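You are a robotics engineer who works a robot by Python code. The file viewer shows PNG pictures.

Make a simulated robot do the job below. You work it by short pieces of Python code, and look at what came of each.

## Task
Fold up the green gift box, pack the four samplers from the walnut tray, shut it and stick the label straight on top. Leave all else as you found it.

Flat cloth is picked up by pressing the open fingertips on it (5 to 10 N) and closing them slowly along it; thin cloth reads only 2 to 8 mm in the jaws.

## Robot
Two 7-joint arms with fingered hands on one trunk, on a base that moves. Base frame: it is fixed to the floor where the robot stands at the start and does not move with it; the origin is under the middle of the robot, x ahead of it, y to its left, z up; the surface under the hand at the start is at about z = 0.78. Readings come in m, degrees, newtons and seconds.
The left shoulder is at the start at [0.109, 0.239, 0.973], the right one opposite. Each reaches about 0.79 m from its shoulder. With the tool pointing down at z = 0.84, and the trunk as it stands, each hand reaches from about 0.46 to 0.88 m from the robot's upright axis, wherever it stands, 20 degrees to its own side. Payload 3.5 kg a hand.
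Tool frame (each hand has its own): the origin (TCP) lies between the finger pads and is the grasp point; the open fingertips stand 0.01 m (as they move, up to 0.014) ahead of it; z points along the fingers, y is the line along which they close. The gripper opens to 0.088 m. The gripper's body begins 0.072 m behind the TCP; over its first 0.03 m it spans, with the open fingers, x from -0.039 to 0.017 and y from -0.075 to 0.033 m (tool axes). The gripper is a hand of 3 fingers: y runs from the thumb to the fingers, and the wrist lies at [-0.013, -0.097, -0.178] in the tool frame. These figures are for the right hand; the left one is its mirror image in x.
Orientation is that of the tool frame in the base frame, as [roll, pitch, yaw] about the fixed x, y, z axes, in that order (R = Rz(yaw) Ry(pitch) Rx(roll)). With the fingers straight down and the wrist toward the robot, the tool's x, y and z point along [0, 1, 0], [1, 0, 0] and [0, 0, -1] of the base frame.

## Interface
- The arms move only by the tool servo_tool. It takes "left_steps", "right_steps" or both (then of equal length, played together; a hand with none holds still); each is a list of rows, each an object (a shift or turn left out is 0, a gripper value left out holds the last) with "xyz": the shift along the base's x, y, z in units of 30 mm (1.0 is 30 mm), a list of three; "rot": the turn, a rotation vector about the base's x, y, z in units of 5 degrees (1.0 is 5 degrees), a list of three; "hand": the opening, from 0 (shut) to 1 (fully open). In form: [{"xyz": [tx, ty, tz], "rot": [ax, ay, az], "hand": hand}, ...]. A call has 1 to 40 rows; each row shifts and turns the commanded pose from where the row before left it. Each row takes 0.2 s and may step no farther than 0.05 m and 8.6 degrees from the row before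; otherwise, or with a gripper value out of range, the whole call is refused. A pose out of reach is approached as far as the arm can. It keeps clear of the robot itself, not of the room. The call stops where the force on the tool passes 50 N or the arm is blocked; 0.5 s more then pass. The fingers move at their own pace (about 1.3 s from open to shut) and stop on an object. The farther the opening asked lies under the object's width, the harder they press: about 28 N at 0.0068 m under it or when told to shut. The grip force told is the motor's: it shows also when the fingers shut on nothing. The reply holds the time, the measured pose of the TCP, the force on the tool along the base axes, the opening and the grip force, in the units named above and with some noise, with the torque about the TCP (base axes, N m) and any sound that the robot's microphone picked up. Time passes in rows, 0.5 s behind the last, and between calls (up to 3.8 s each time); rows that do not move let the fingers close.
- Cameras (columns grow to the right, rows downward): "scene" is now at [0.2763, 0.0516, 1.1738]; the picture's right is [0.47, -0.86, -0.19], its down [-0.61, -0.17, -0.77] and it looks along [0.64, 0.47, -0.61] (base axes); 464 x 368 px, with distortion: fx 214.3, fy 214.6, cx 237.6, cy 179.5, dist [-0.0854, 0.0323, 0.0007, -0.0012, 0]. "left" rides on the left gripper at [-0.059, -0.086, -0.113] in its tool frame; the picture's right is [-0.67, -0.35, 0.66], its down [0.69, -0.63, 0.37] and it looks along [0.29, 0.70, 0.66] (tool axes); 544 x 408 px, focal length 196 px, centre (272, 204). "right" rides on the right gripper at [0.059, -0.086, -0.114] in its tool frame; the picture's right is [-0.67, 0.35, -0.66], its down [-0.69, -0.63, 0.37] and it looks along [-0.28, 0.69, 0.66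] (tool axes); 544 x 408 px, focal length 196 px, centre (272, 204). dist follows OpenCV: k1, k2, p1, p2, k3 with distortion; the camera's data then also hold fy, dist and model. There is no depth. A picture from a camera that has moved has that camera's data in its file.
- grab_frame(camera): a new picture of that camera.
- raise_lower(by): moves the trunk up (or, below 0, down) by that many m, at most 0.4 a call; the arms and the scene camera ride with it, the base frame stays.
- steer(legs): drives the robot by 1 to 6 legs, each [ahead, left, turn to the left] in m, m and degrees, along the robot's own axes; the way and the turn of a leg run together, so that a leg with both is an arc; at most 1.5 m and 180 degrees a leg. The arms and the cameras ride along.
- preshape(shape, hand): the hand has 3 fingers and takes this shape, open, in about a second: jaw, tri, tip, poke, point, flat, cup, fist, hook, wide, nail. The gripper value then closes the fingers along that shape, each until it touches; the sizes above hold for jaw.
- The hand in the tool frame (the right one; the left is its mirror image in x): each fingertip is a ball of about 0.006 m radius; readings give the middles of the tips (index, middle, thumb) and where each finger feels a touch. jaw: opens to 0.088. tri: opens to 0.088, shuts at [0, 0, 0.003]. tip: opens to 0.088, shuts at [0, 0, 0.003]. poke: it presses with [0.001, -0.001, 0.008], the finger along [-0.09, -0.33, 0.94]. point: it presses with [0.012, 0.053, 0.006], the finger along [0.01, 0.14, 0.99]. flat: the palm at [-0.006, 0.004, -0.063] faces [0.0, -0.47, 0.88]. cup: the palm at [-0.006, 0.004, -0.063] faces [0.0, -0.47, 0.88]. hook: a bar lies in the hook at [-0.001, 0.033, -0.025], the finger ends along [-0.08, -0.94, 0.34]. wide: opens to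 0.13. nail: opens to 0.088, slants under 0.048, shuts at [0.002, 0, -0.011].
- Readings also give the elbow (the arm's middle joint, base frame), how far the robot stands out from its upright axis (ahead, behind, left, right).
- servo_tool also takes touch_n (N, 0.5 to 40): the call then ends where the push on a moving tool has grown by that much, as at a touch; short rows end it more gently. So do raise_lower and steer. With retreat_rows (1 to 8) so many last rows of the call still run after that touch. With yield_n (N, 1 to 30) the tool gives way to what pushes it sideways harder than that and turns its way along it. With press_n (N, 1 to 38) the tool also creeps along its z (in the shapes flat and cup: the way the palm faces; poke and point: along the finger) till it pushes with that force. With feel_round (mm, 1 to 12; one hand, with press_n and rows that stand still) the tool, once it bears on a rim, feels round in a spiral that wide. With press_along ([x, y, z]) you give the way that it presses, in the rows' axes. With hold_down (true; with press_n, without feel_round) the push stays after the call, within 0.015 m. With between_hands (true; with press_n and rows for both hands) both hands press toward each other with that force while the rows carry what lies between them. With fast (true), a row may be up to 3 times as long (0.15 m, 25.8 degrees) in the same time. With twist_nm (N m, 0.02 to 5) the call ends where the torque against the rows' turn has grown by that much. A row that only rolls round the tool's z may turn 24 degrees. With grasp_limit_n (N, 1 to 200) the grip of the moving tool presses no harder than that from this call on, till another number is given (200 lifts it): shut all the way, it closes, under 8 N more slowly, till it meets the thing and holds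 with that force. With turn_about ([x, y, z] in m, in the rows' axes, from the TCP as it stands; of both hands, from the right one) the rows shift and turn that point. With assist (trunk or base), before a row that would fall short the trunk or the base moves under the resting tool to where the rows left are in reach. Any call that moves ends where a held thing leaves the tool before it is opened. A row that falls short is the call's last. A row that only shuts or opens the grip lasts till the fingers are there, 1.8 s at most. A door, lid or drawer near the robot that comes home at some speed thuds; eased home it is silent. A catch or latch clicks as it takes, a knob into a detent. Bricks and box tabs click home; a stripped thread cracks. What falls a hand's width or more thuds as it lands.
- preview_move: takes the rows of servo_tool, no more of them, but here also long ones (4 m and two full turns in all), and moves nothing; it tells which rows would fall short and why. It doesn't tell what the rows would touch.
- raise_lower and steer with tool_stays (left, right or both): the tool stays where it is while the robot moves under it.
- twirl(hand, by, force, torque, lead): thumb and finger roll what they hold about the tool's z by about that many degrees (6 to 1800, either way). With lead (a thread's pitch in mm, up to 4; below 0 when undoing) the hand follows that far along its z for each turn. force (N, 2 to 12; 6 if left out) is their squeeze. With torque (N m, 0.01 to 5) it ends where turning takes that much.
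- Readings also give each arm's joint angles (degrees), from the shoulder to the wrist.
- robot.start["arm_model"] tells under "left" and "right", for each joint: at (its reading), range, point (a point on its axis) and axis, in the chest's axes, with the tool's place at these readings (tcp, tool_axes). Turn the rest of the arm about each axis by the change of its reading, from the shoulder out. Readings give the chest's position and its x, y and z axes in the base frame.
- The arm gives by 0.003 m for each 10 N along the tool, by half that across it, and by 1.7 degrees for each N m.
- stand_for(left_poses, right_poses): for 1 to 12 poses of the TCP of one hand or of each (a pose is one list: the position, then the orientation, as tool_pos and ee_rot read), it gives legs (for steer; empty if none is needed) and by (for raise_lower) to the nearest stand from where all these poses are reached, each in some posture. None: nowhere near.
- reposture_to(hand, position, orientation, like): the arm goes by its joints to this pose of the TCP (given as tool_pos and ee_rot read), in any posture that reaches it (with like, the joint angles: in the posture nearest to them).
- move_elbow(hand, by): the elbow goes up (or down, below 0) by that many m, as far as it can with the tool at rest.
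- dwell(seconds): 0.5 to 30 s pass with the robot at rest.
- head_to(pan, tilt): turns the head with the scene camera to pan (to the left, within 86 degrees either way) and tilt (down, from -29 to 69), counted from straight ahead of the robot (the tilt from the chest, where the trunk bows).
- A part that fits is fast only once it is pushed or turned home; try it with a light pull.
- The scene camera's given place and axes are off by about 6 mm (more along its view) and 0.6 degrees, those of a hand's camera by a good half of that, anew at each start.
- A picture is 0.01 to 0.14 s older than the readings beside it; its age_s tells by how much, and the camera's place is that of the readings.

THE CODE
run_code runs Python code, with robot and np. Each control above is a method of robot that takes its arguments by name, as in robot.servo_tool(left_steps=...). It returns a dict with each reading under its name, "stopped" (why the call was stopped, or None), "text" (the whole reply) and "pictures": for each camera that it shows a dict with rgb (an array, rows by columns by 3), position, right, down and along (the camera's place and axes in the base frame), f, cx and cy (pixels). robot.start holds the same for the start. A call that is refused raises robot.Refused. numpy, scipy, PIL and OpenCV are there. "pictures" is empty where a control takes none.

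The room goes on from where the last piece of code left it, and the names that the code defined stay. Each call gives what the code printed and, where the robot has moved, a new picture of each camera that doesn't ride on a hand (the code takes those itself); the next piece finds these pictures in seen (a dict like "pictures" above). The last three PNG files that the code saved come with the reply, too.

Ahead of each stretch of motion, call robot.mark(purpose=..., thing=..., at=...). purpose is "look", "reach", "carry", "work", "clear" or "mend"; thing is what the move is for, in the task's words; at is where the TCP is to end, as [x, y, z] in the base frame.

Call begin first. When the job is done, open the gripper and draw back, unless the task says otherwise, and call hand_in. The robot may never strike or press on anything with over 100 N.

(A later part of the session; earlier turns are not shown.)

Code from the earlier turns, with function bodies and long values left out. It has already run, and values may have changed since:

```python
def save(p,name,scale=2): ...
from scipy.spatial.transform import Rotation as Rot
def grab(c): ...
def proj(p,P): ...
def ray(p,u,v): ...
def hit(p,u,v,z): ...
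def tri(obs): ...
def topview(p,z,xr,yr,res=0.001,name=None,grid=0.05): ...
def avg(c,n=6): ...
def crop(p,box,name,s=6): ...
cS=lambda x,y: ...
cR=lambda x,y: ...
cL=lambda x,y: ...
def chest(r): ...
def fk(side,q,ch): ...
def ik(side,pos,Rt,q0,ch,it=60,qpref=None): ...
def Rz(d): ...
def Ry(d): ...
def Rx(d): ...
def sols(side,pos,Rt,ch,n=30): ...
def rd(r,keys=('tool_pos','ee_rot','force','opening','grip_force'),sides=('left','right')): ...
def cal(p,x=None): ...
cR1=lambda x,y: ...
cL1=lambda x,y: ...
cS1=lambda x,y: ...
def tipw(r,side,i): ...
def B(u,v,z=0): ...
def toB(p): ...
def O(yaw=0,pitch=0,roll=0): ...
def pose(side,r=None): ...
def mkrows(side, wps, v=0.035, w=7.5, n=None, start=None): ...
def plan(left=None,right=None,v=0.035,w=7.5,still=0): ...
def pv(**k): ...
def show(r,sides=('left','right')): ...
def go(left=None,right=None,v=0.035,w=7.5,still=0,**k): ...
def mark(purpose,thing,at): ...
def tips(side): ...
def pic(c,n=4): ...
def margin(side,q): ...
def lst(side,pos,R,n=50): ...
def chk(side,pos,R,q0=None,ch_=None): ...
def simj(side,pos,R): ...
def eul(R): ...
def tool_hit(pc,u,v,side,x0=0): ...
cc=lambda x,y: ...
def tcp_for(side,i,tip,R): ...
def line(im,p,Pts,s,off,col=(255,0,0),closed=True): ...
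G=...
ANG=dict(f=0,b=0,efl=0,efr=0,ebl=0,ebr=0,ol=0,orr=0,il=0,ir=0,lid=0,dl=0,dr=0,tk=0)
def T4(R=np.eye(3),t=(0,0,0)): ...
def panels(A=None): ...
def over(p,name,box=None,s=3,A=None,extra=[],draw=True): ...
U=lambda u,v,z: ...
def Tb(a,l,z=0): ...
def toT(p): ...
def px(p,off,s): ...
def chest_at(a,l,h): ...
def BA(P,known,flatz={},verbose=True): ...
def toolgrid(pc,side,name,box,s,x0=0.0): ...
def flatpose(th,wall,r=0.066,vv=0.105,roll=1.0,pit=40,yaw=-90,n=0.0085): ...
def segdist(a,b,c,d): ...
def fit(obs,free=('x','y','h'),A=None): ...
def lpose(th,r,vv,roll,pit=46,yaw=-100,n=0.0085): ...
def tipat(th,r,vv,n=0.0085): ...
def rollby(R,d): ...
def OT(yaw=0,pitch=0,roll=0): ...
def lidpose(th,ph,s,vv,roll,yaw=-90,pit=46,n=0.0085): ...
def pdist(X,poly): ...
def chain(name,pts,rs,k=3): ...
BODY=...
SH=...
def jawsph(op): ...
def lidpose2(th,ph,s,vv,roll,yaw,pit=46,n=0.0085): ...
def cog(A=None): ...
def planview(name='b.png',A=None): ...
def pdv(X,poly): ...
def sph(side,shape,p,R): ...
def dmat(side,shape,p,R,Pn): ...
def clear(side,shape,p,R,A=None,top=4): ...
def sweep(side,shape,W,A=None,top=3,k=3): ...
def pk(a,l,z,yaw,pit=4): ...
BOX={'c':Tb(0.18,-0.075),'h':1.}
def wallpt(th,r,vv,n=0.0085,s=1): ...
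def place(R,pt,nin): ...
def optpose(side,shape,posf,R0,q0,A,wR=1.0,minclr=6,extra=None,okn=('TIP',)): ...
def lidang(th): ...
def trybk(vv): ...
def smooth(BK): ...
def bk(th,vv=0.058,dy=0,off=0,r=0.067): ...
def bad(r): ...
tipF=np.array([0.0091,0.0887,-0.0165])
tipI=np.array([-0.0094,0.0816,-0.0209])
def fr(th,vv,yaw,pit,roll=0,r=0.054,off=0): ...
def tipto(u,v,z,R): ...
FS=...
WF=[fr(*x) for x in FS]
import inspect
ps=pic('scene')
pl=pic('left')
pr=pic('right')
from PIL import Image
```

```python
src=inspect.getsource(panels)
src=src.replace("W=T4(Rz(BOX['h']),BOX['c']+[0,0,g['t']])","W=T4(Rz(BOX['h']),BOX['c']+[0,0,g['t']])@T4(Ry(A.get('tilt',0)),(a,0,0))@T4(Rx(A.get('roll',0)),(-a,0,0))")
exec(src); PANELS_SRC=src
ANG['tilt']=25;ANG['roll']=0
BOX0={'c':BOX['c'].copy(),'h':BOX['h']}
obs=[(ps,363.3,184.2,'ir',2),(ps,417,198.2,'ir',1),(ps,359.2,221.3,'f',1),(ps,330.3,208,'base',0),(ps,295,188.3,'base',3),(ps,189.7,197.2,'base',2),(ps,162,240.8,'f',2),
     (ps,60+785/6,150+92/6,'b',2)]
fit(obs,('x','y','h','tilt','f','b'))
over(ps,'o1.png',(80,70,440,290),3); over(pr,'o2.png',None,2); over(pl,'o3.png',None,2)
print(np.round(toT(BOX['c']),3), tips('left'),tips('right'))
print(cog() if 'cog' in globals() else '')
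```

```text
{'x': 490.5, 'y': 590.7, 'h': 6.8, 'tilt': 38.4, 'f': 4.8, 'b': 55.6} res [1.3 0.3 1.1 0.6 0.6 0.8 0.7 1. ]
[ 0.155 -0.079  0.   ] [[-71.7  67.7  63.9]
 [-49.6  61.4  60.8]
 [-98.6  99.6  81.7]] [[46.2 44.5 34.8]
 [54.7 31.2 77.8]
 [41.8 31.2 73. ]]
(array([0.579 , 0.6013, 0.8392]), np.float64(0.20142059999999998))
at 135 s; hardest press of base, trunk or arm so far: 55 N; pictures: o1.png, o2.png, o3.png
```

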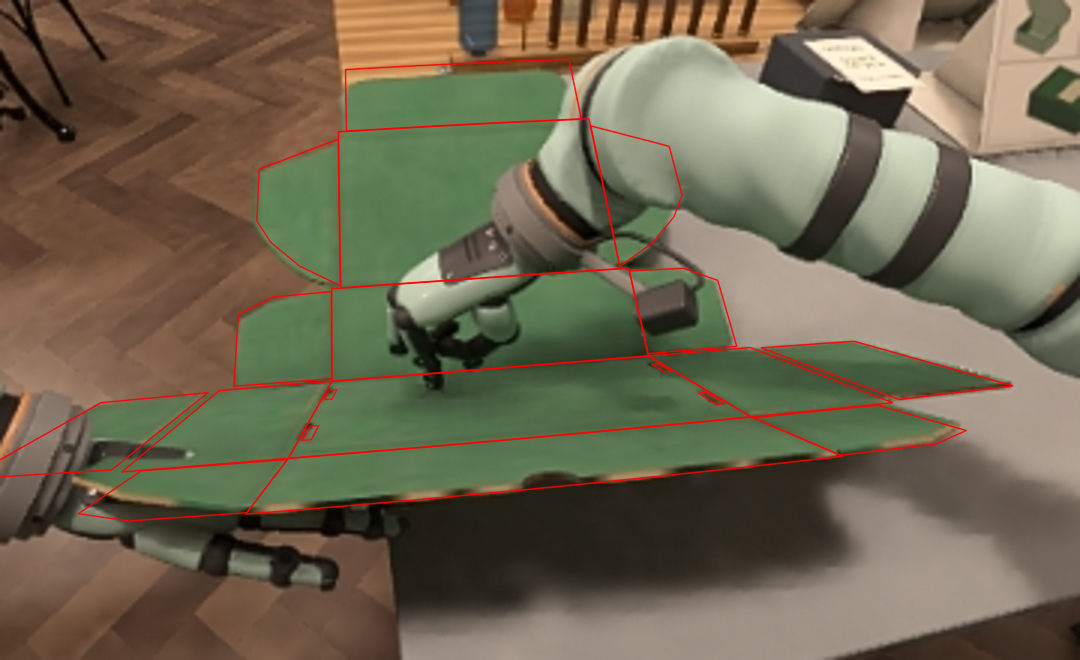

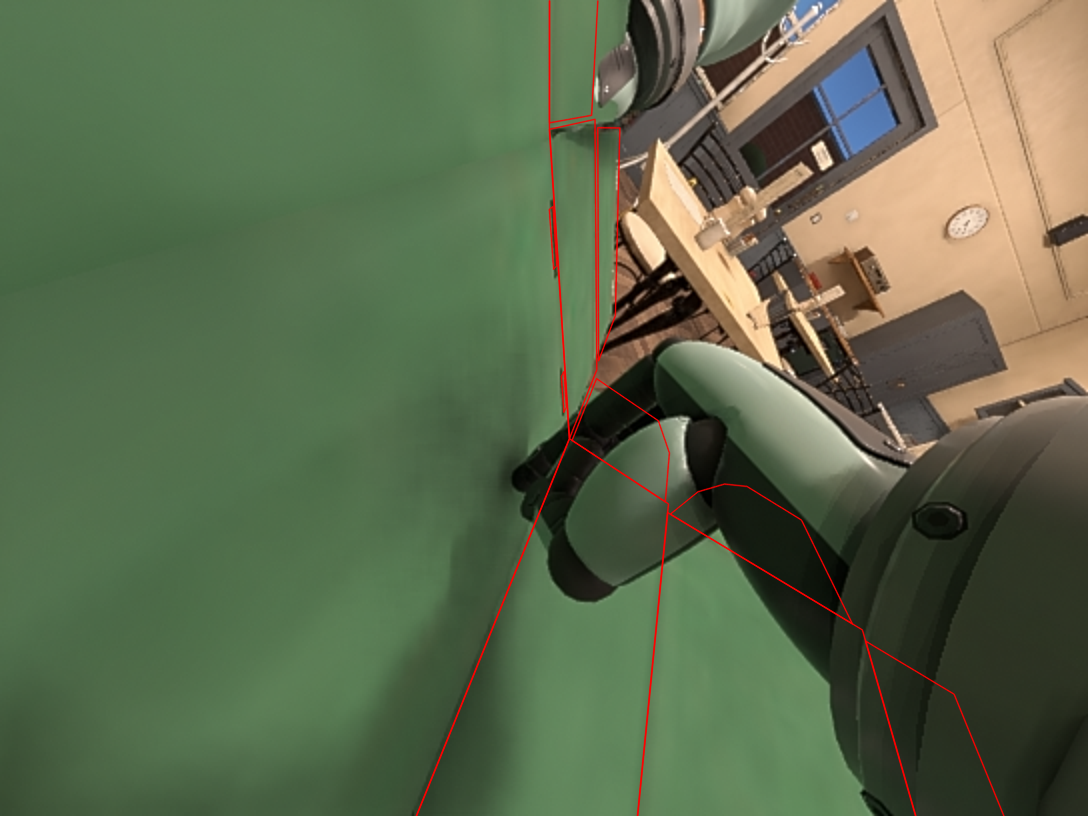

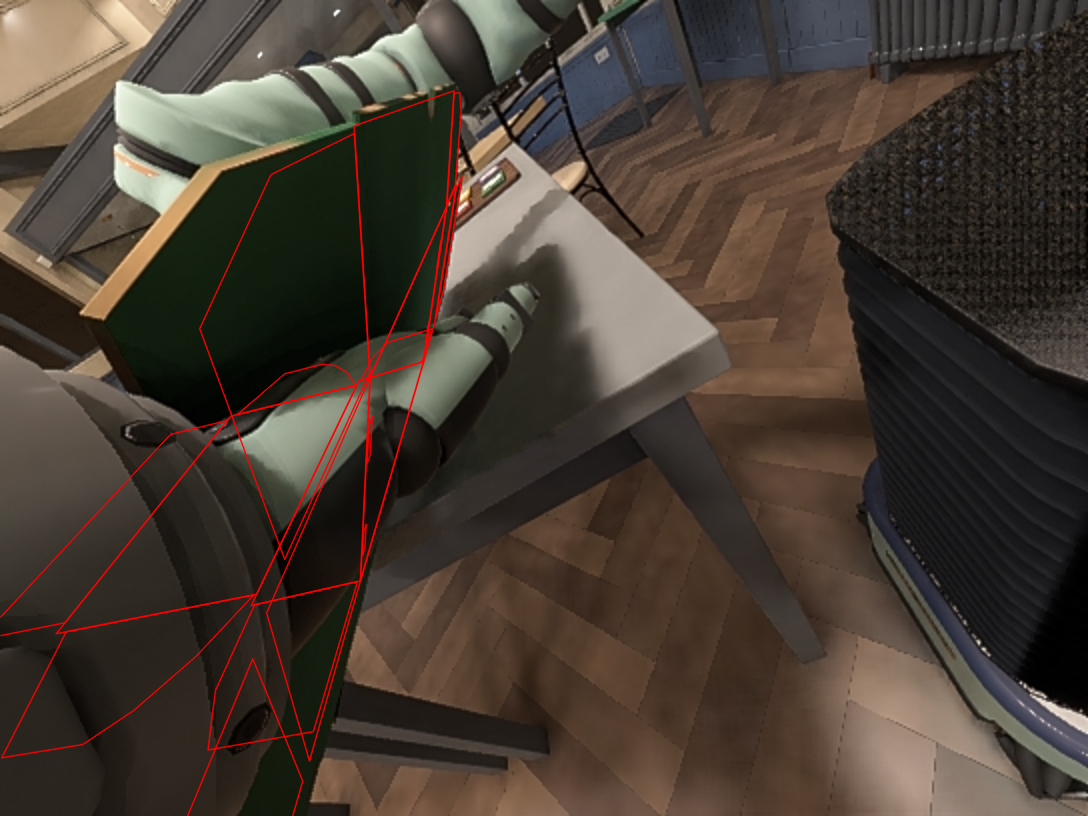

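```python
ANG['efl']=10
print(type(FS), FS if not isinstance(FS,list) or not isinstance(FS[0],(tuple,list)) else [f[0] if np.isscalar(f[0]) else None for f in FS])
dB=BOX['c']-BOX0['c']; print('shift',np.round(Rz(BOX['h']).T@dB*1000,1))
pL,RL=pose('left'); pR,RR=pose('right')
print(clear('left','flat',pL,RL,None,6)); print(clear('right','poke',pR,RR,None,6))
for i,w in enumerate(WF):
    tf=toB(w[0]+w[1]@tipF)*1000; ti=toB(w[0]+w[1]@tipI)*1000
    print(i,np.round(tf),np.round(ti),'ang %.0f r %.0f'%(np.degrees(np.arctan2(tf[2]-2.8,-78-tf[0])),np.hypot(tf[2]-2.8,-78-tf[0])))
def mintilt(p,R):
    for t in np.arange(45,-0.1,-1):
        nm,out=dmat('left','flat',p,R,panels({'tilt':t}))
        m=min((out[k].min(),k,nm[out[k].argmin()]) for k in ('f','efl','ol','il','base'))
        if m[0]<-3: return t,m
    return 0,None
print(mintilt(pL,RL))
for i in range(11,-1,-1): print(i,mintilt(WF[i][0],WF[i][1]))
print(SH['flat'],BODY)
```

```text
<class 'list'> [0, 10, 20, 30, 40, 50, 60, 72, 84, 96, 108, 120, 132]
shift [-6.1 -7.   0. ]
palm-efl:-8 palm-ol:3 midroot-ol:4 flange-il:4 flange-efl:4 midroot-efl:5
idxTIP-base:-0 idx0-base:7 thbTIP-base:21 idx1-base:21 thb0-base:22 thb1-base:23
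0 [-123.  103.   -6.] [-141.  111.   -8.] ang -11 r 46
1 [-123.  102.    3.] [-142.  110.    4.] ang 1 r 45
2 [-124.   99.   13.] [-142.  107.   16.] ang 13 r 47
3 [-122.   95.   22.] [-140.  103.   28.] ang 24 r 48
4 [-119.   91.   32.] [-136.   99.   40.] ang 36 r 51
5 [-115.   86.   42.] [-131.   94.   51.] ang 47 r 54
6 [-108.   81.   51.] [-124.   89.   60.] ang 58 r 57
7 [-98.  77.  57.] [-113.   84.   68.] ang 70 r 58
8 [-86.  72.  62.] [-102.   78.   73.] ang 82 r 59
9 [-73.  66.  63.] [-90.  72.  74.] ang 94 r 61
10 [-61.  63.  62.] [-78.  68.  71.] ang 106 r 62
11 [-49.  63.  59.] [-67.  67.  66.] ang 118 r 63
12 [-37.  63.  53.] [-57.  66.  58.] ang 129 r 65
(np.float64(39.0), (np.float64(-5.995378681950054), 'efl', 'palm'))
11 (np.float64(41.0), (np.float64(-5.627557139366292), 'efl', 'palm'))
10 (np.float64(39.0), (np.float64(-4.867825585554641), 'efl', 'palm'))
9 (np.float64(42.0), (np.float64(-3.9872266329134414), 'il', 'flange'))
8 (np.float64(29.0), (np.float64(-4.532058897854806), 'il', 'flange'))
7 (np.float64(19.0), (np.float64(-6.508217507496414), 'efl', 'idx1'))
6 (np.float64(15.0), (np.float64(-6.4706883419099555), 'f', 'idx0'))
5 (np.float64(12.0), (np.float64(-4.341545113770086), 'f', 'idxTIP'))
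4 (np.float64(9.0), (np.float64(-3.551941214783586), 'f', 'idxTIP'))
3 (np.float64(5.0), (np.float64(-5.517468076774688), 'f', 'idxTIP'))
2 (np.float64(2.0), (np.float64(-5.943055332877701), 'f', 'idxTIP'))
1 (0, None)
0 (0, None)
[('midTIP', array([ -9. ,  88.7, -16.5]), np.float64(6.0)), ('mid0', array([ -9.    ,  78.4667, -25.    ]), np.float64(6.833333333333333)), ('mid0', array([ -9.    ,  68.2333, -33.5   ]), np.float64(7.666666666666666)), ('mid1', array([ -9.,  58., -42.]), np.float64(8.5)), ('mid1', array([ -8.6667,  47.    , -50.    ]), np.float64(9.333333333333334)), ('mid1', array([ -8.3333,  36.    , -58.    ]), np.float64(10.166666666666666)), ('midroot', array([ -8.,  25., -66.]), 11), ('idxTIP', array([  9.4,  81.6, -20.9]), np.float64(6.0)), ('idx0', array([  9.4333,  71.7333, -28.6   ]), np.float64(6.833333333333333)), ('idx0', array([  9.4667,  61.8667, -36.3   ]), np.float64(7.666666666666666)), ('idx1', array([  9.5,  52. , -44. ]), np.float64(8.5)), ('idx1', array([  9.6667,  41.6667, -51.6667]), np.float64(9.333333333333334)), ('idx1', array([  9.8333,  31.3333, -59.3333]), np.float64(10.166666666666666)), ('idxroot', array([ 10.,  21., -67.]), 11), ('thbTIP', array([ 33.7,  46.8, -38.2]), np.float64(7.0)), ('thb0', array([ 32.4667,  33.8667, -46.4667]), np.float64(8.666666666666668)), ('thb0', array([ 31.2333,  20.9333, -54.7333]), np.float64(10.333333333333334)), ('thb1', array([ 30.,   8., -63.]), np.float64(12.0)), ('thb1', array([ 27.3333,   0.3333, -68.    ]), np.float64(13.0)), ('thb1', array([ 24.6667,  -7.3333, -73.    ]), np.float64(14.0)), ('thbroot', array([ 22., -15., -78.]), 15)] [('palm', array([ -2.,   5., -78.]), 17), ('palm', array([ -5., -12., -88.]), 19), ('palm', array([ -8., -28., -98.]), 22), ('cam', array([  59.,  -92., -119.]),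 24), ('camarm', array([  35.,  -78., -125.]), 10), ('wrist', array([ -13.,  -78., -152.]), 42), ('wrist', array([ -13.,  -97., -178.]), 55), ('flange', array([  19.,  -53., -119.]), 11), ('flange', array([   9.6364,  -34.9053, -132.571 ]), 11), ('flange', array([ -12.9745,  -27.4   , -138.2   ]), 11), ('flange', array([ -35.6004,  -34.8765, -132.5927]), 11), ('flange', array([ -45.    ,  -52.9592, -119.0306]), 11), ('flange', array([ -35.6724,  -71.0659, -105.4506]), 11), ('flange', array([-13.0764, -78.5999, -99.8001]), 11), ('flange', array([   9.5643,  -71.1523, -105.3858]), 11)]
at 135 s; hardest press of base, trunk or arm so far: 55 N; pictures: none, as the robot has not moved
```

```python
du=U(-0.006,-0.004,0)
WG=[(w[0]+du,w[1]) for w in WF]
def interp(W,start,k=3):
    out=[];p0,R0=start
    for w in W:
        for a in np.linspace(0,1,k+1)[1:]:
            out.append((p0*(1-a)+w[0]*a,Rot.from_rotvec(a*Rot.from_matrix(w[1]@R0.T).as_rotvec()).as_matrix()@R0))
        p0,R0=w[0],w[1]
    return out
back=[(WG[9][0]+U(-0.012,0,-0.004),WG[9][1]),(WG[7][0]+U(-0.008,0,-0.002),WG[7][1]),WG[5],WG[4]]
for p,R in interp(back,(pL,RL)):
    t,m=mintilt(p,R); print(np.round(toB(p)*1000),t,m[1:] if m else None,'|',clear('left','flat',p,R,{'tilt':t+2},3))
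RR=pose('right')[1]
ph=tcp_for('right',0,B(0.0,0.05,0.0088),RR)
for th in (90,120,135): print(th,clear('right','poke',ph,RR,{'tilt':0,'f':th,'b':71,'efl':0},5))
sweep('right','poke',[(tcp_for('right',0,B(0.014,0.05,0.062),RR),RR),(ph,RR)],{'tilt':0,'b':71},3,2)
```

```text
[-98. 141.  27.] 36.0 ('efl', 'palm') | palm-efl:1 flange-il:3 palm-ol:8
[-113.  139.   27.] 33.0 ('efl', 'palm') | palm-efl:2 flange-il:4 palm-ol:11
[-128.  138.   26.] 29.0 ('efl', 'palm') | palm-efl:1 flange-il:2 midroot-efl:10
[-139.  137.   21.] 24.0 ('efl', 'palm') | palm-efl:1 flange-il:3 midroot-efl:5
[-150.  136.   17.] 21.0 ('efl', 'palm') | palm-efl:3 idxroot-efl:6 midroot-efl:6
[-161.  136.   12.] 18.0 ('f', 'idx1') | idx1-f:4 idx1-efl:4 palm-efl:5
[-164.  136.    4.] 15.0 ('efl', 'idx1') | idx1-efl:1 idx1-f:1 idx0-f:2
[-166.  136.   -5.] 13.0 ('f', 'idx0') | idx0-f:2 idx1-efl:2 idxTIP-f:3
[-169.  136.  -13.] 11.0 ('f', 'idx0') | idxTIP-f:1 idx0-f:1 idx0-efl:2
[-169.  136.  -18.] 10.0 ('f', 'idx0') | idxTIP-f:1 idx0-f:2 idx0-efl:2
[-170.  137.  -24.] 9.0 ('f', 'idxTIP') | idxTIP-f:2 idx0-f:2 idx0-efl:3
[-170.  137.  -29.] 8.0 ('f', 'idxTIP') | idxTIP-f:2 idx0-f:3 idx0-efl:3
90 idxTIP-base:0 idxTIP-table:2 idx0-base:11 idx0-table:12 cam-f:25
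120 idxTIP-base:0 idxTIP-table:2 idx0-base:11 idx0-table:12 idxroot-f:22
135 idxTIP-base:0 idxTIP-table:2 thb1-f:8 thb0-f:10 idx1-f:10
0 0.5 [ 99  46 -61  97 125 -72  -9] e0.000 elb [ 0.02 -0.38  0.18] idxTIP-base:40 flange-lid:41 idxTIP-table:42
0 1.0 [100  48 -61 101 125 -72  -6] e0.000 elb [ 0.02 -0.39  0.19] idxTIP-base:54 idxTIP-table:55 flange-lid:61
1 0.5 [ 97  48 -62 103 121 -69  -6] e0.000 elb [ 0.02 -0.39  0.18] idxTIP-base:27 idxTIP-table:29 idx0-base:37
1 1.0 [ 94  48 -63 105 117 -67  -6] e0.000 elb [ 0.02 -0.39  0.16] idxTIP-base:0 idxTIP-table:2 idx0-base:11
at 135 s; hardest press of base, trunk or arm so far: 55 N; pictures: none, as the robot has not moved
```

```python
def basept(s,t,vv,n=0.0062):
    t=np.radians(t); return B(0.078-s*np.cos(t)+n*np.sin(t),vv,0.0028+s*np.sin(t)+n*np.cos(t))
Rw=[(tcp_for('right',0,basept(s,t,0.050),RR),RR) for s,t in [(0.066,34),(0.073,23),(0.073,15),(0.073,12)]]
def rows_sync(side,W,ns):
    out=[];st_=pose(side)
    for w,n in zip(W,ns):
        out+=mkrows(side,[w],n=n,start=st_); st_=(w[0],w[1])
    return out
ns=[3,3,3,2]
mark('mend','green gift box: lower the tipped base',back[-1][0])
r=show(robot.servo_tool(left_steps=rows_sync('left',back,ns),right_steps=rows_sync('right',Rw,ns),touch_n=8))
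print(tips('left'),tips('right'))
ps=pic('scene');pl=pic('left');pr=pic('right')
ANG.update(tilt=11,b=68)
over(ps,'o1.png',(80,50,440,310),3); over(pr,'o2.png',None,2); over(pl,'o3.png',None,2)
```

```text
t 141.2 stopped: None
  left box [-169.5  135.2  -27.4] F [-0.1  0.3 -0.3] open 0.0806 grip 0.1 q [4.9, 40.2, -3.0, 135.7, 129.0, -70.0, -17.0] elb [0.0681, 1.0313, 0.7346]
  right box [ 7.9 41.9 27.9] F [ 0.5 -1.2 -0.3] open 0.0 grip 0.0 q [95.9, 48.0, -62.0, 103.9, 119.9, -68.5, -6.0] elb [0.4197, 0.2554, 0.9488]
  | left joints allow a turn about the tool's z of: [70.0, -20.0]
  | right joints allow a turn about the tool's z of: [160.0, -70.0]
  | hardest press of base, trunk or arm so far: 55 N
  | stops so far: 2, the hardest at 51 N
[[-142.9   93.2   40.5]
 [-124.7   84.5   34.3]
 [-169.3  130.    43.2]] [[ 5.1 39.4 26.8]
 [15.7 35.7 67. ]
 [ 2.5 35.9 61.6]]
at 141 s; hardest press of base, trunk or arm so far: 55 N; pictures: scene, o1.png, o2.png, o3.png
```

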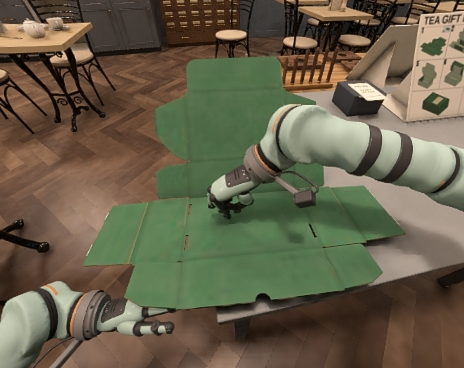

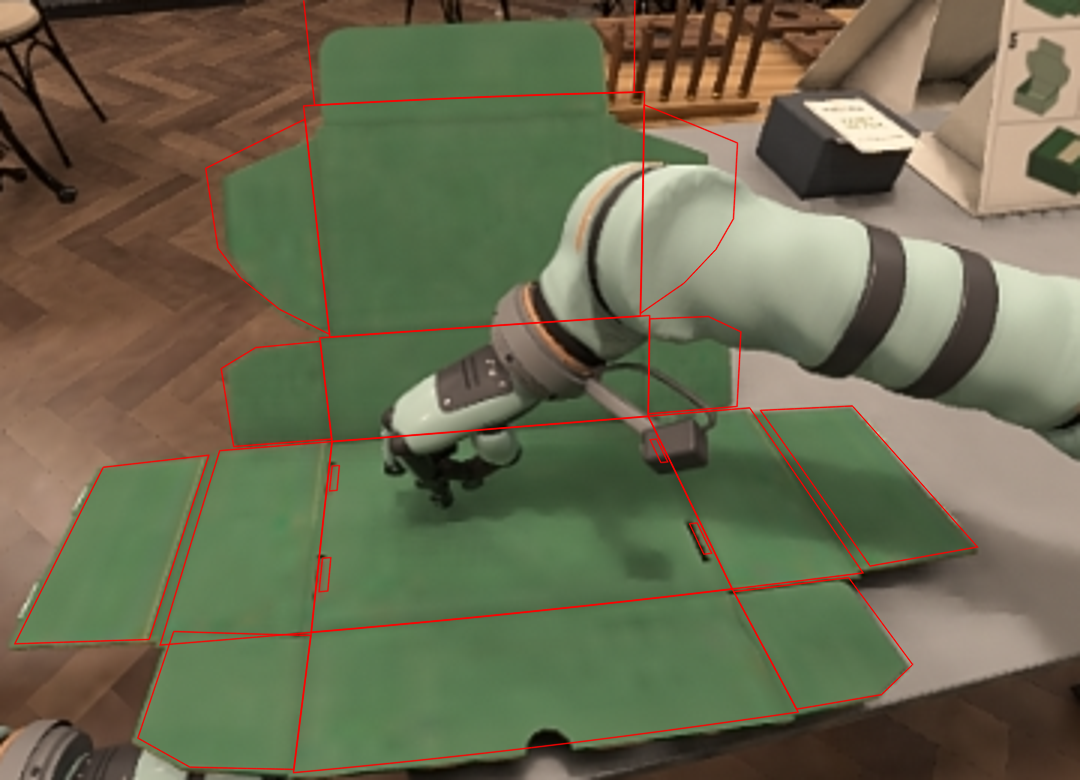

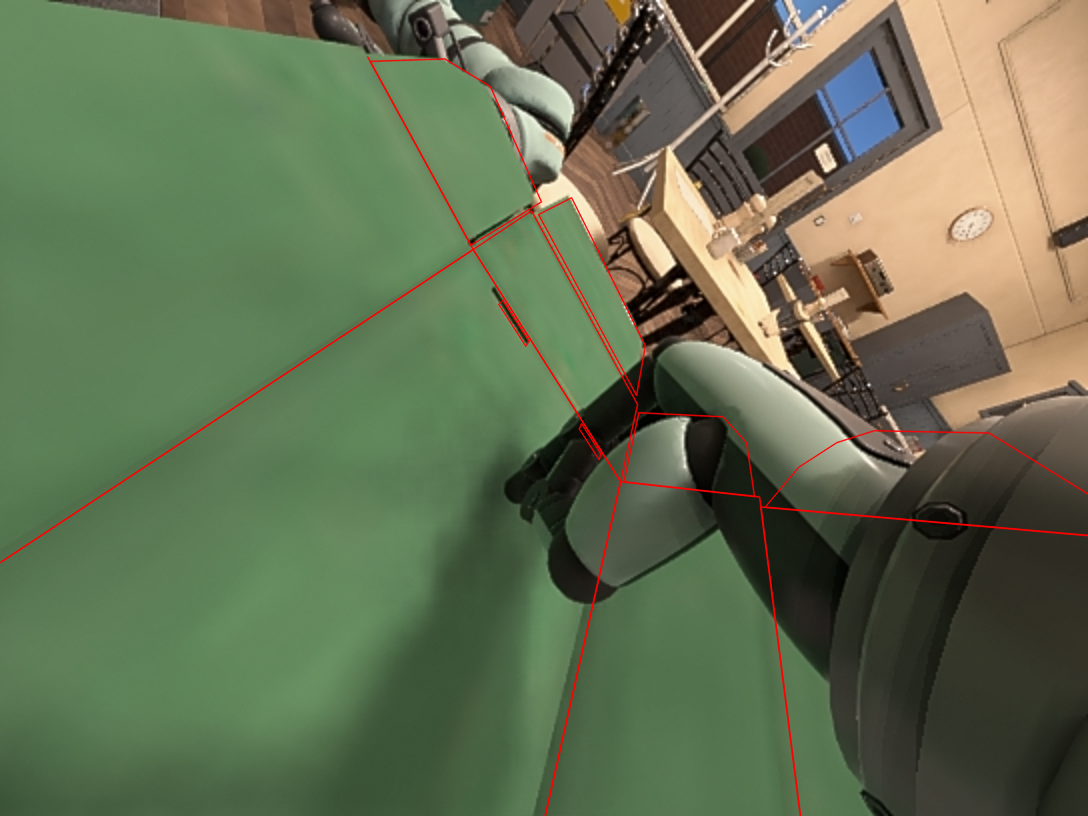

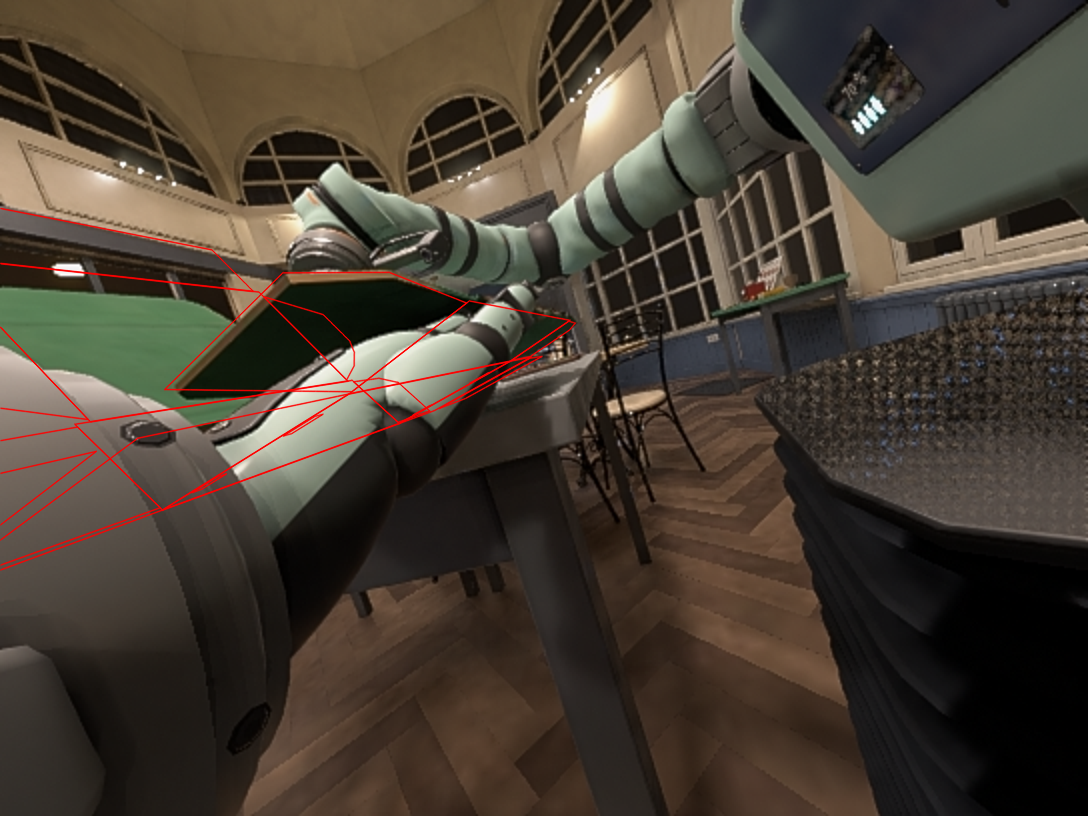

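```python
P=lambda x,y,off=(80,50),s=3:(off[0]+x/s,off[1]+y/s)
obs=[(ps,*P(311,634),'base',1),(ps,*P(733,592),'base',0),(ps,*P(330,442),'base',2),(ps,*P(12,647),'il',1),(ps,*P(100,467),'il',2),(ps,*P(977,550),'ir',1),(ps,*P(852,406),'ir',2),(ps,*P(797,711),'f',1),(ps,*P(294,772),'f',2),(ps,*P(320,120),'lid',2),(ps,*P(612,115),'lid',1),(ps,*P(325,338),'b',2)]
BOX1={'c':BOX['c'].copy(),'h':BOX['h']}
fit(obs,('x','y','h','tilt','f','b','lid'))
print(np.round(toT(BOX['c']),3),np.round(toT(B(0.005,0.06)),3))
RR=pose('right')[1]
p1=tcp_for('right',0,B(0.006,0.060,0.0255),RR); p2=tcp_for('right',0,B(0.005,0.060,0.0095),RR)
mark('work','green gift box: hold the base down',p2)
r=go(right=[(p1,RR,None,0.012),(p2,RR,None,0.006)])
if not bad(r):
    r=show(robot.servo_tool(right_steps=[{'xyz':[0,0,0]}]*4,press_n=22,press_along=[0,0,-1],hold_down=True))
print(tips('left'),tips('right'))
ps=pic('scene');pl=pic('left');pr=pic('right')
ANG.update(tilt=0,f=48)
over(ps,'o1.png',(80,50,440,310),3); over(pr,'o2.png',None,2); over(pl,'o3.png',None,2)
```

```text
{'x': 489.0, 'y': 590.0, 'h': 6.9, 'tilt': 10.4, 'f': 7.6, 'b': 49.4, 'lid': 6.8} res [0.3 0.6 0.3 0.7 0.5 0.4 0.2 0.7 0.7 3.  1.4 0.6]
[ 0.153 -0.08   0.   ] [ 0.163 -0.02   0.   ]
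t 142.7 stopped: None
  left box [-169.   135.6  -30.2] F [ 0.3  0.9 -6. ] open 0.0806 grip 0.0 q [4.8, 40.2, -3.2, 135.4, 128.9, -70.0, -16.9] elb [0.0667, 1.0308, 0.7334]
  right box [ 6.1 64.2 19. ] F [-0.9  0.1 16.4] open 0.0 grip 0.1 q [95.9, 44.4, -63.2, 102.3, 116.8, -67.0, -4.8] elb [0.4274, 0.2721, 0.945]
  | left_touch: [[-0.0104, 0.0748, -0.0338], [0.009, 0.0671, -0.0473], -]
  | right_touch: [[0.0046, -0.0017, 0.0066], -, -]
  | right joints allow a turn about the tool's z of: [150.0, -80.0]
  | hardest press of base, trunk or arm so far: 55 N
  | stops so far: 2, the hardest at 51 N
t 144.1 stopped: None
  left box [-169.7  135.1  -29. ] F [-1.1  0.9 -5.8] open 0.0 grip 0.0 q [5.0, 40.4, -3.3, 135.6, 128.7, -70.0, -16.6] elb [0.0692, 1.0308, 0.733]
  right box [ 7.4 62.1 11.7] F [-0.4 -3.5 16. ] open 0.0 grip 0.1 q [95.2, 44.3, -63.3, 102.2, 116.2, -66.7, -5.3] elb [0.4244, 0.2746, 0.9359]
  | left_mean force: [-0.99, 0.6, -5.8]
  | left_touch: [[-0.0073, 0.0839, -0.0271], [0.0127, 0.0887, -0.019], -]
  | right_mean force: [-1.55, -2.61, 16.82]
  | right_still pressing with: 22
  | right_touch: [[0.004, 0.0012, 0.008], -, -]
  | right joints allow a turn about the tool's z of: [150.0, -80.0]
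  | hardest press of base, trunk or arm so far: 55 N
  | stops so far: 2, the hardest at 51 N
[[-143.2   91.8   39.5]
 [-126.7   83.5   27.6]
 [-169.2  129.4   41.6]] [[ 5.8 61.1  9.4]
 [15.3 55.7 50.7]
 [ 1.7 56.5 45.4]]
at 144 s; hardest press of base, trunk or arm so far: 55 N; pictures: scene, o1.png, o2.png, o3.png
```

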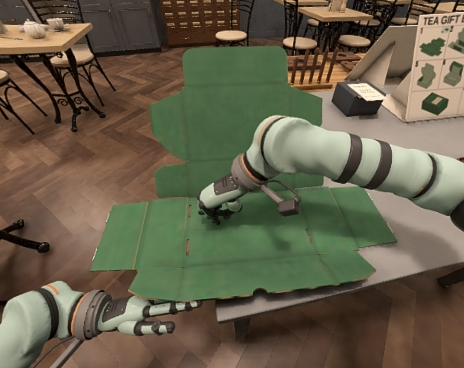

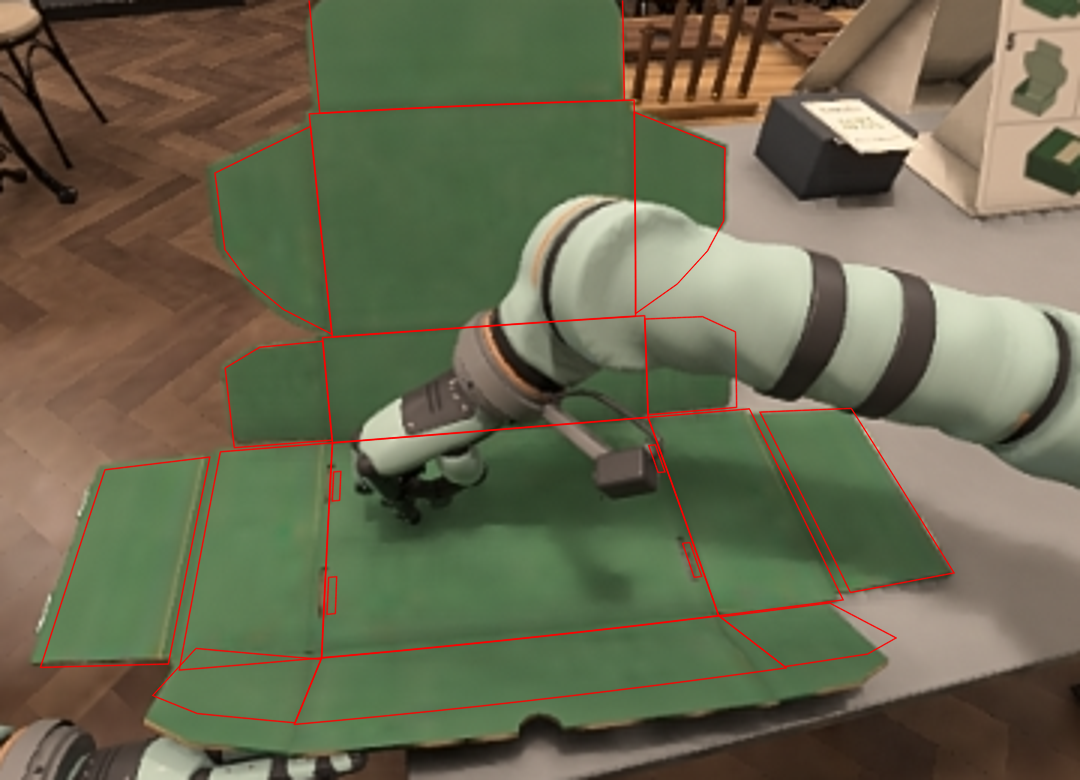

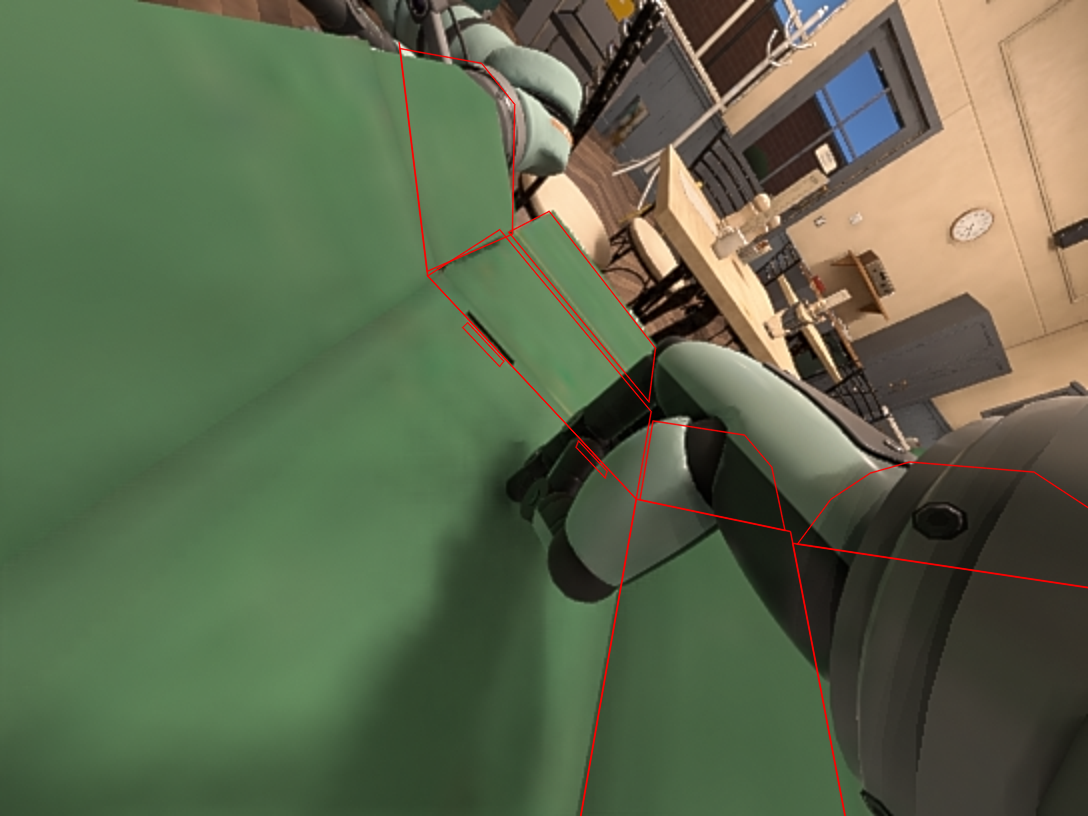

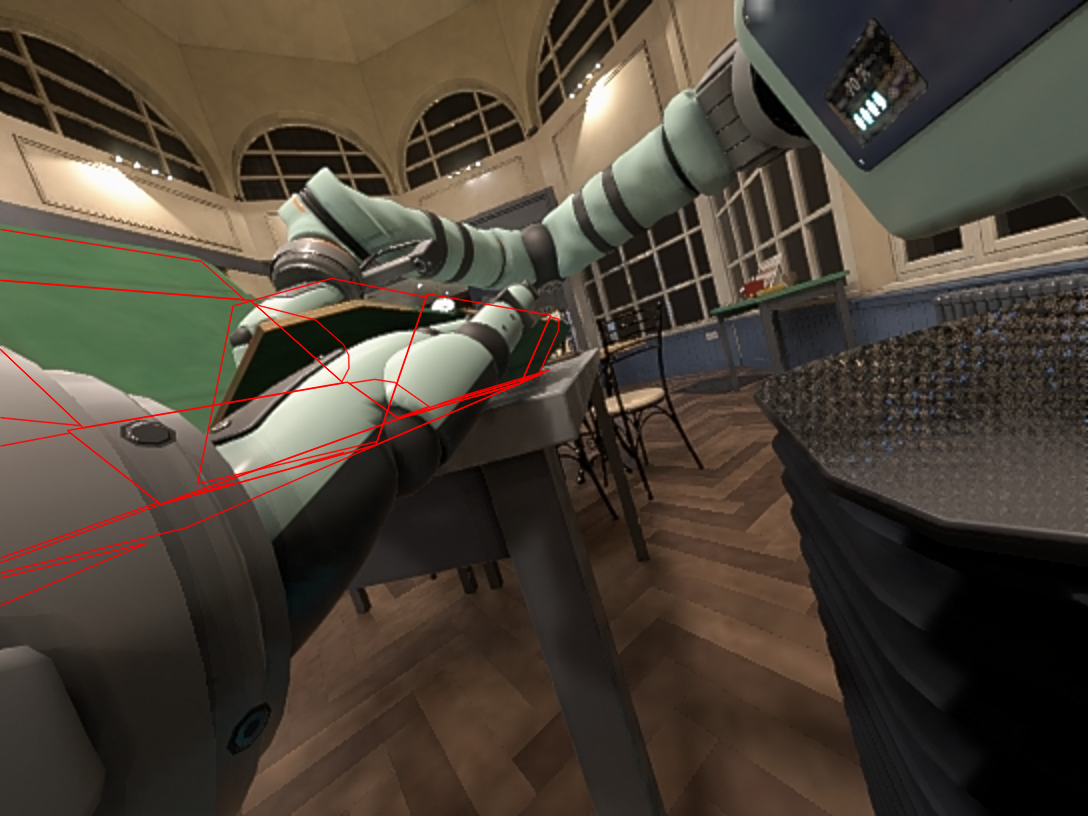

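```python
obs=[(ps,*P(330,442),'base',2),(ps,*P(33,663),'il',1),(ps,*P(99,466),'il',2),(ps,*P(952,572),'ir',1),(ps,*P(851,407),'ir',2),(ps,*P(782,702),'f',1),(ps,*P(888,660),'efr',2),(ps,*P(716,615),'base',0),(ps,*P(322,338),'b',2)]
fit(obs,('x','y','h','f','b','tilt'))
ANG['tilt']=0
dB=BOX['c']-BOX0['c']
Rd=Rz(BOX['h']-BOX0['h'])
WG=[(BOX['c']+Rd@(w[0]-BOX0['c']),Rd@w[1]) for w in WF]
for i,w in enumerate(WG[4:]):
    tf=toB(w[0]+w[1]@tipF)*1000; print(i+4,np.round(tf),'ang %.0f r %.0f'%(np.degrees(np.arctan2(tf[2]-2.8,-78-tf[0])),np.hypot(tf[2]-2.8,-78-tf[0])),clear('left','flat',w[0],w[1],{'f':FS[i+4],'efl':5},4))
sweep('left','flat',WG[5:],[{'f':f} for f in FS[5:]],2,1)
```

```text
{'x': 488.4, 'y': 591.8, 'h': 6.6, 'f': 33.6, 'b': 37.0, 'tilt': 0.7} res [0.7 0.2 0.7 0.  0.9 0.5 1.5 0.5 0.2]
Traceback (most recent call last):
  File "code75", line 9, in <module>
    tf=toB(w[0]+w[1]@tipF)*1000; print(i+4,np.round(tf),'ang %.0f r %.0f'%(np.degrees(np.arctan2(tf[2]-2.8,-78-tf[0])),np.hypot(tf[2]-2.8,-78-tf[0])),clear('left','flat',w[0],w[1],{'f':FS[i+4],'efl':5},4))
                                                                                                                                                      ~~~~~^^^^^^^^^^^^^^^^^^^^^^^^^^^^^^^^^^^^^^^^^^^^^^^^^
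  File "code47", line 19, in clear
    nm,out=dmat(side,shape,p,R,panels(A)); res={}
                               ~~~~~~^^^
  File "code19", line 11, in T4
    M=np.eye(4);M[:3,:3]=R;M[:3,3]=t;return M
                ~^^^^^^^
ValueError: could not broadcast input array from shape (6,3,3) into shape (3,3)
at 144 s; hardest press of base, trunk or arm so far: 55 N; pictures: none, as the robot has not moved
```

```python
FA=[f[0] for f in FS]; ANG['b']=52
for i,w in enumerate(WG[4:]):
    tf=toB(w[0]+w[1]@tipF)*1000; print(i+4,np.round(tf),'ang %.0f r %.0f'%(np.degrees(np.arctan2(tf[2]-2.8,-78-tf[0])),np.hypot(tf[2]-2.8,-78-tf[0])),clear('left','flat',w[0],w[1],{'f':FA[i+4],'efl':5},4))
sweep('left','flat',WG[5:],[{'f':f} for f in FA[5:]],2,1)
```

```text
4 [-126.   82.   32.] ang 31 r 57 midTIP-f:3 mid0-f:3 mid1-efl:5 mid1-f:5
5 [-122.   78.   42.] ang 42 r 59 midTIP-f:3 mid0-f:3 mid1-f:3 mid1-efl:3
6 [-115.   73.   51.] ang 52 r 61 mid1-f:0 mid0-f:1 mid1-efl:1 midTIP-f:3
7 [-105.   69.   57.] ang 64 r 61 mid1-f:-0 mid1-efl:0 mid0-f:1 midroot-efl:3
8 [-93.  64.  62.] ang 76 r 61 mid1-f:-1 mid1-efl:-1 mid0-f:0 midroot-efl:1
9 [-80.  58.  63.] ang 88 r 61 mid1-f:-0 mid0-f:1 mid1-efl:2 midTIP-f:3
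10 [-68.  55.  62.] ang 100 r 61 midTIP-f:3 mid0-f:3 mid1-f:5 mid1-efl:12
11 [-55.  55.  59.] ang 112 r 61 midTIP-f:3 mid0-f:6 mid1-f:12 mid1-efl:22
12 [-44.  55.  53.] ang 124 r 61 midTIP-f:3 mid0-f:8 mid1-f:18 idxTIP-f:20
0 1.0 [  8  44  -3 137 128 -68  -9] e0.000 elb [-0.15  0.45 -0.03] midTIP-f:3 mid0-f:3
1 1.0 [ 13  49  -4 138 127 -67   0] e0.000 elb [-0.12  0.46 -0.02] mid1-f:0 mid0-f:1
2 1.0 [ 19  55  -5 139 126 -66   8] e0.000 elb [-0.08  0.47  0.  ] mid1-f:-0 mid1-efl:0
3 1.0 [ 28  60  -8 138 127 -69  14] e0.000 elb [-0.04  0.47  0.03] mid1-f:-1 mid1-efl:-1
4 1.0 [ 38  63 -12 135 128 -74  16] e0.000 elb [-0.    0.46  0.05] mid1-f:-0 mid0-f:1
5 1.0 [ 46  65 -16 135 124 -77  20] e0.000 elb [0.02 0.45 0.07] midTIP-f:3 mid0-f:3
6 1.0 [ 50  66 -18 136 118 -79  22] e0.000 elb [0.03 0.45 0.08] midTIP-f:3 mid0-f:6
7 1.0 [ 52  66 -20 137 112 -80  23] e0.000 elb [0.04 0.45 0.09] midTIP-f:3 mid0-f:8
at 144 s; hardest press of base, trunk or arm so far: 55 N; pictures: none, as the robot has not moved
```

```python
mark('work','green gift box: fold the front wall',WG[12][0])
r=go(left=WG[5:],v=0.016,w=7)
print(tips('left'),tips('right'))
ps=pic('scene');pl=pic('left');pr=pic('right')
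ANG.update(tilt=0,f=126)
over(ps,'o1.png',(80,50,440,310),3); over(pr,'o2.png',None,2); over(pl,'o3.png',None,2)
```

```text
t 147.0 stopped: None
  left box [-73.8 136.4  30.1] F [-2.8 -0.8  2.2] open 0.0 grip 0.2 q [51.9, 65.5, -18.3, 137.8, 112.6, -81.0, 23.6] elb [0.2701, 1.0782, 0.8625]
  right box [ 7.6 59.7 12.1] F [ 2.  -5.1 21.8] open 0.0 grip 0.1 q [94.9, 44.3, -63.3, 102.2, 116.0, -66.5, -5.5] elb [0.4238, 0.2717, 0.9368]
  | left_touch: [-, [0.0131, 0.0912, -0.0158], -]
  | right_still pressing with: 22
  | right_touch: [[0.0038, 0.0042, 0.0093], -, -]
  | left joints allow a turn about the tool's z of: [80.0, -20.0]
  | hardest press of base, trunk or arm so far: 55 N
  | stops so far: 2, the hardest at 51 N
[[-66.3  57.7  62.4]
 [-44.4  53.4  57.9]
 [-94.9  89.3  78.6]] [[ 5.7 60.2  8.8]
 [15.4 53.2 51.1]
 [ 2.2 54.  46.5]]
at 147 s; hardest press of base, trunk or arm so far: 55 N; pictures: scene, o1.png, o2.png, o3.png
```

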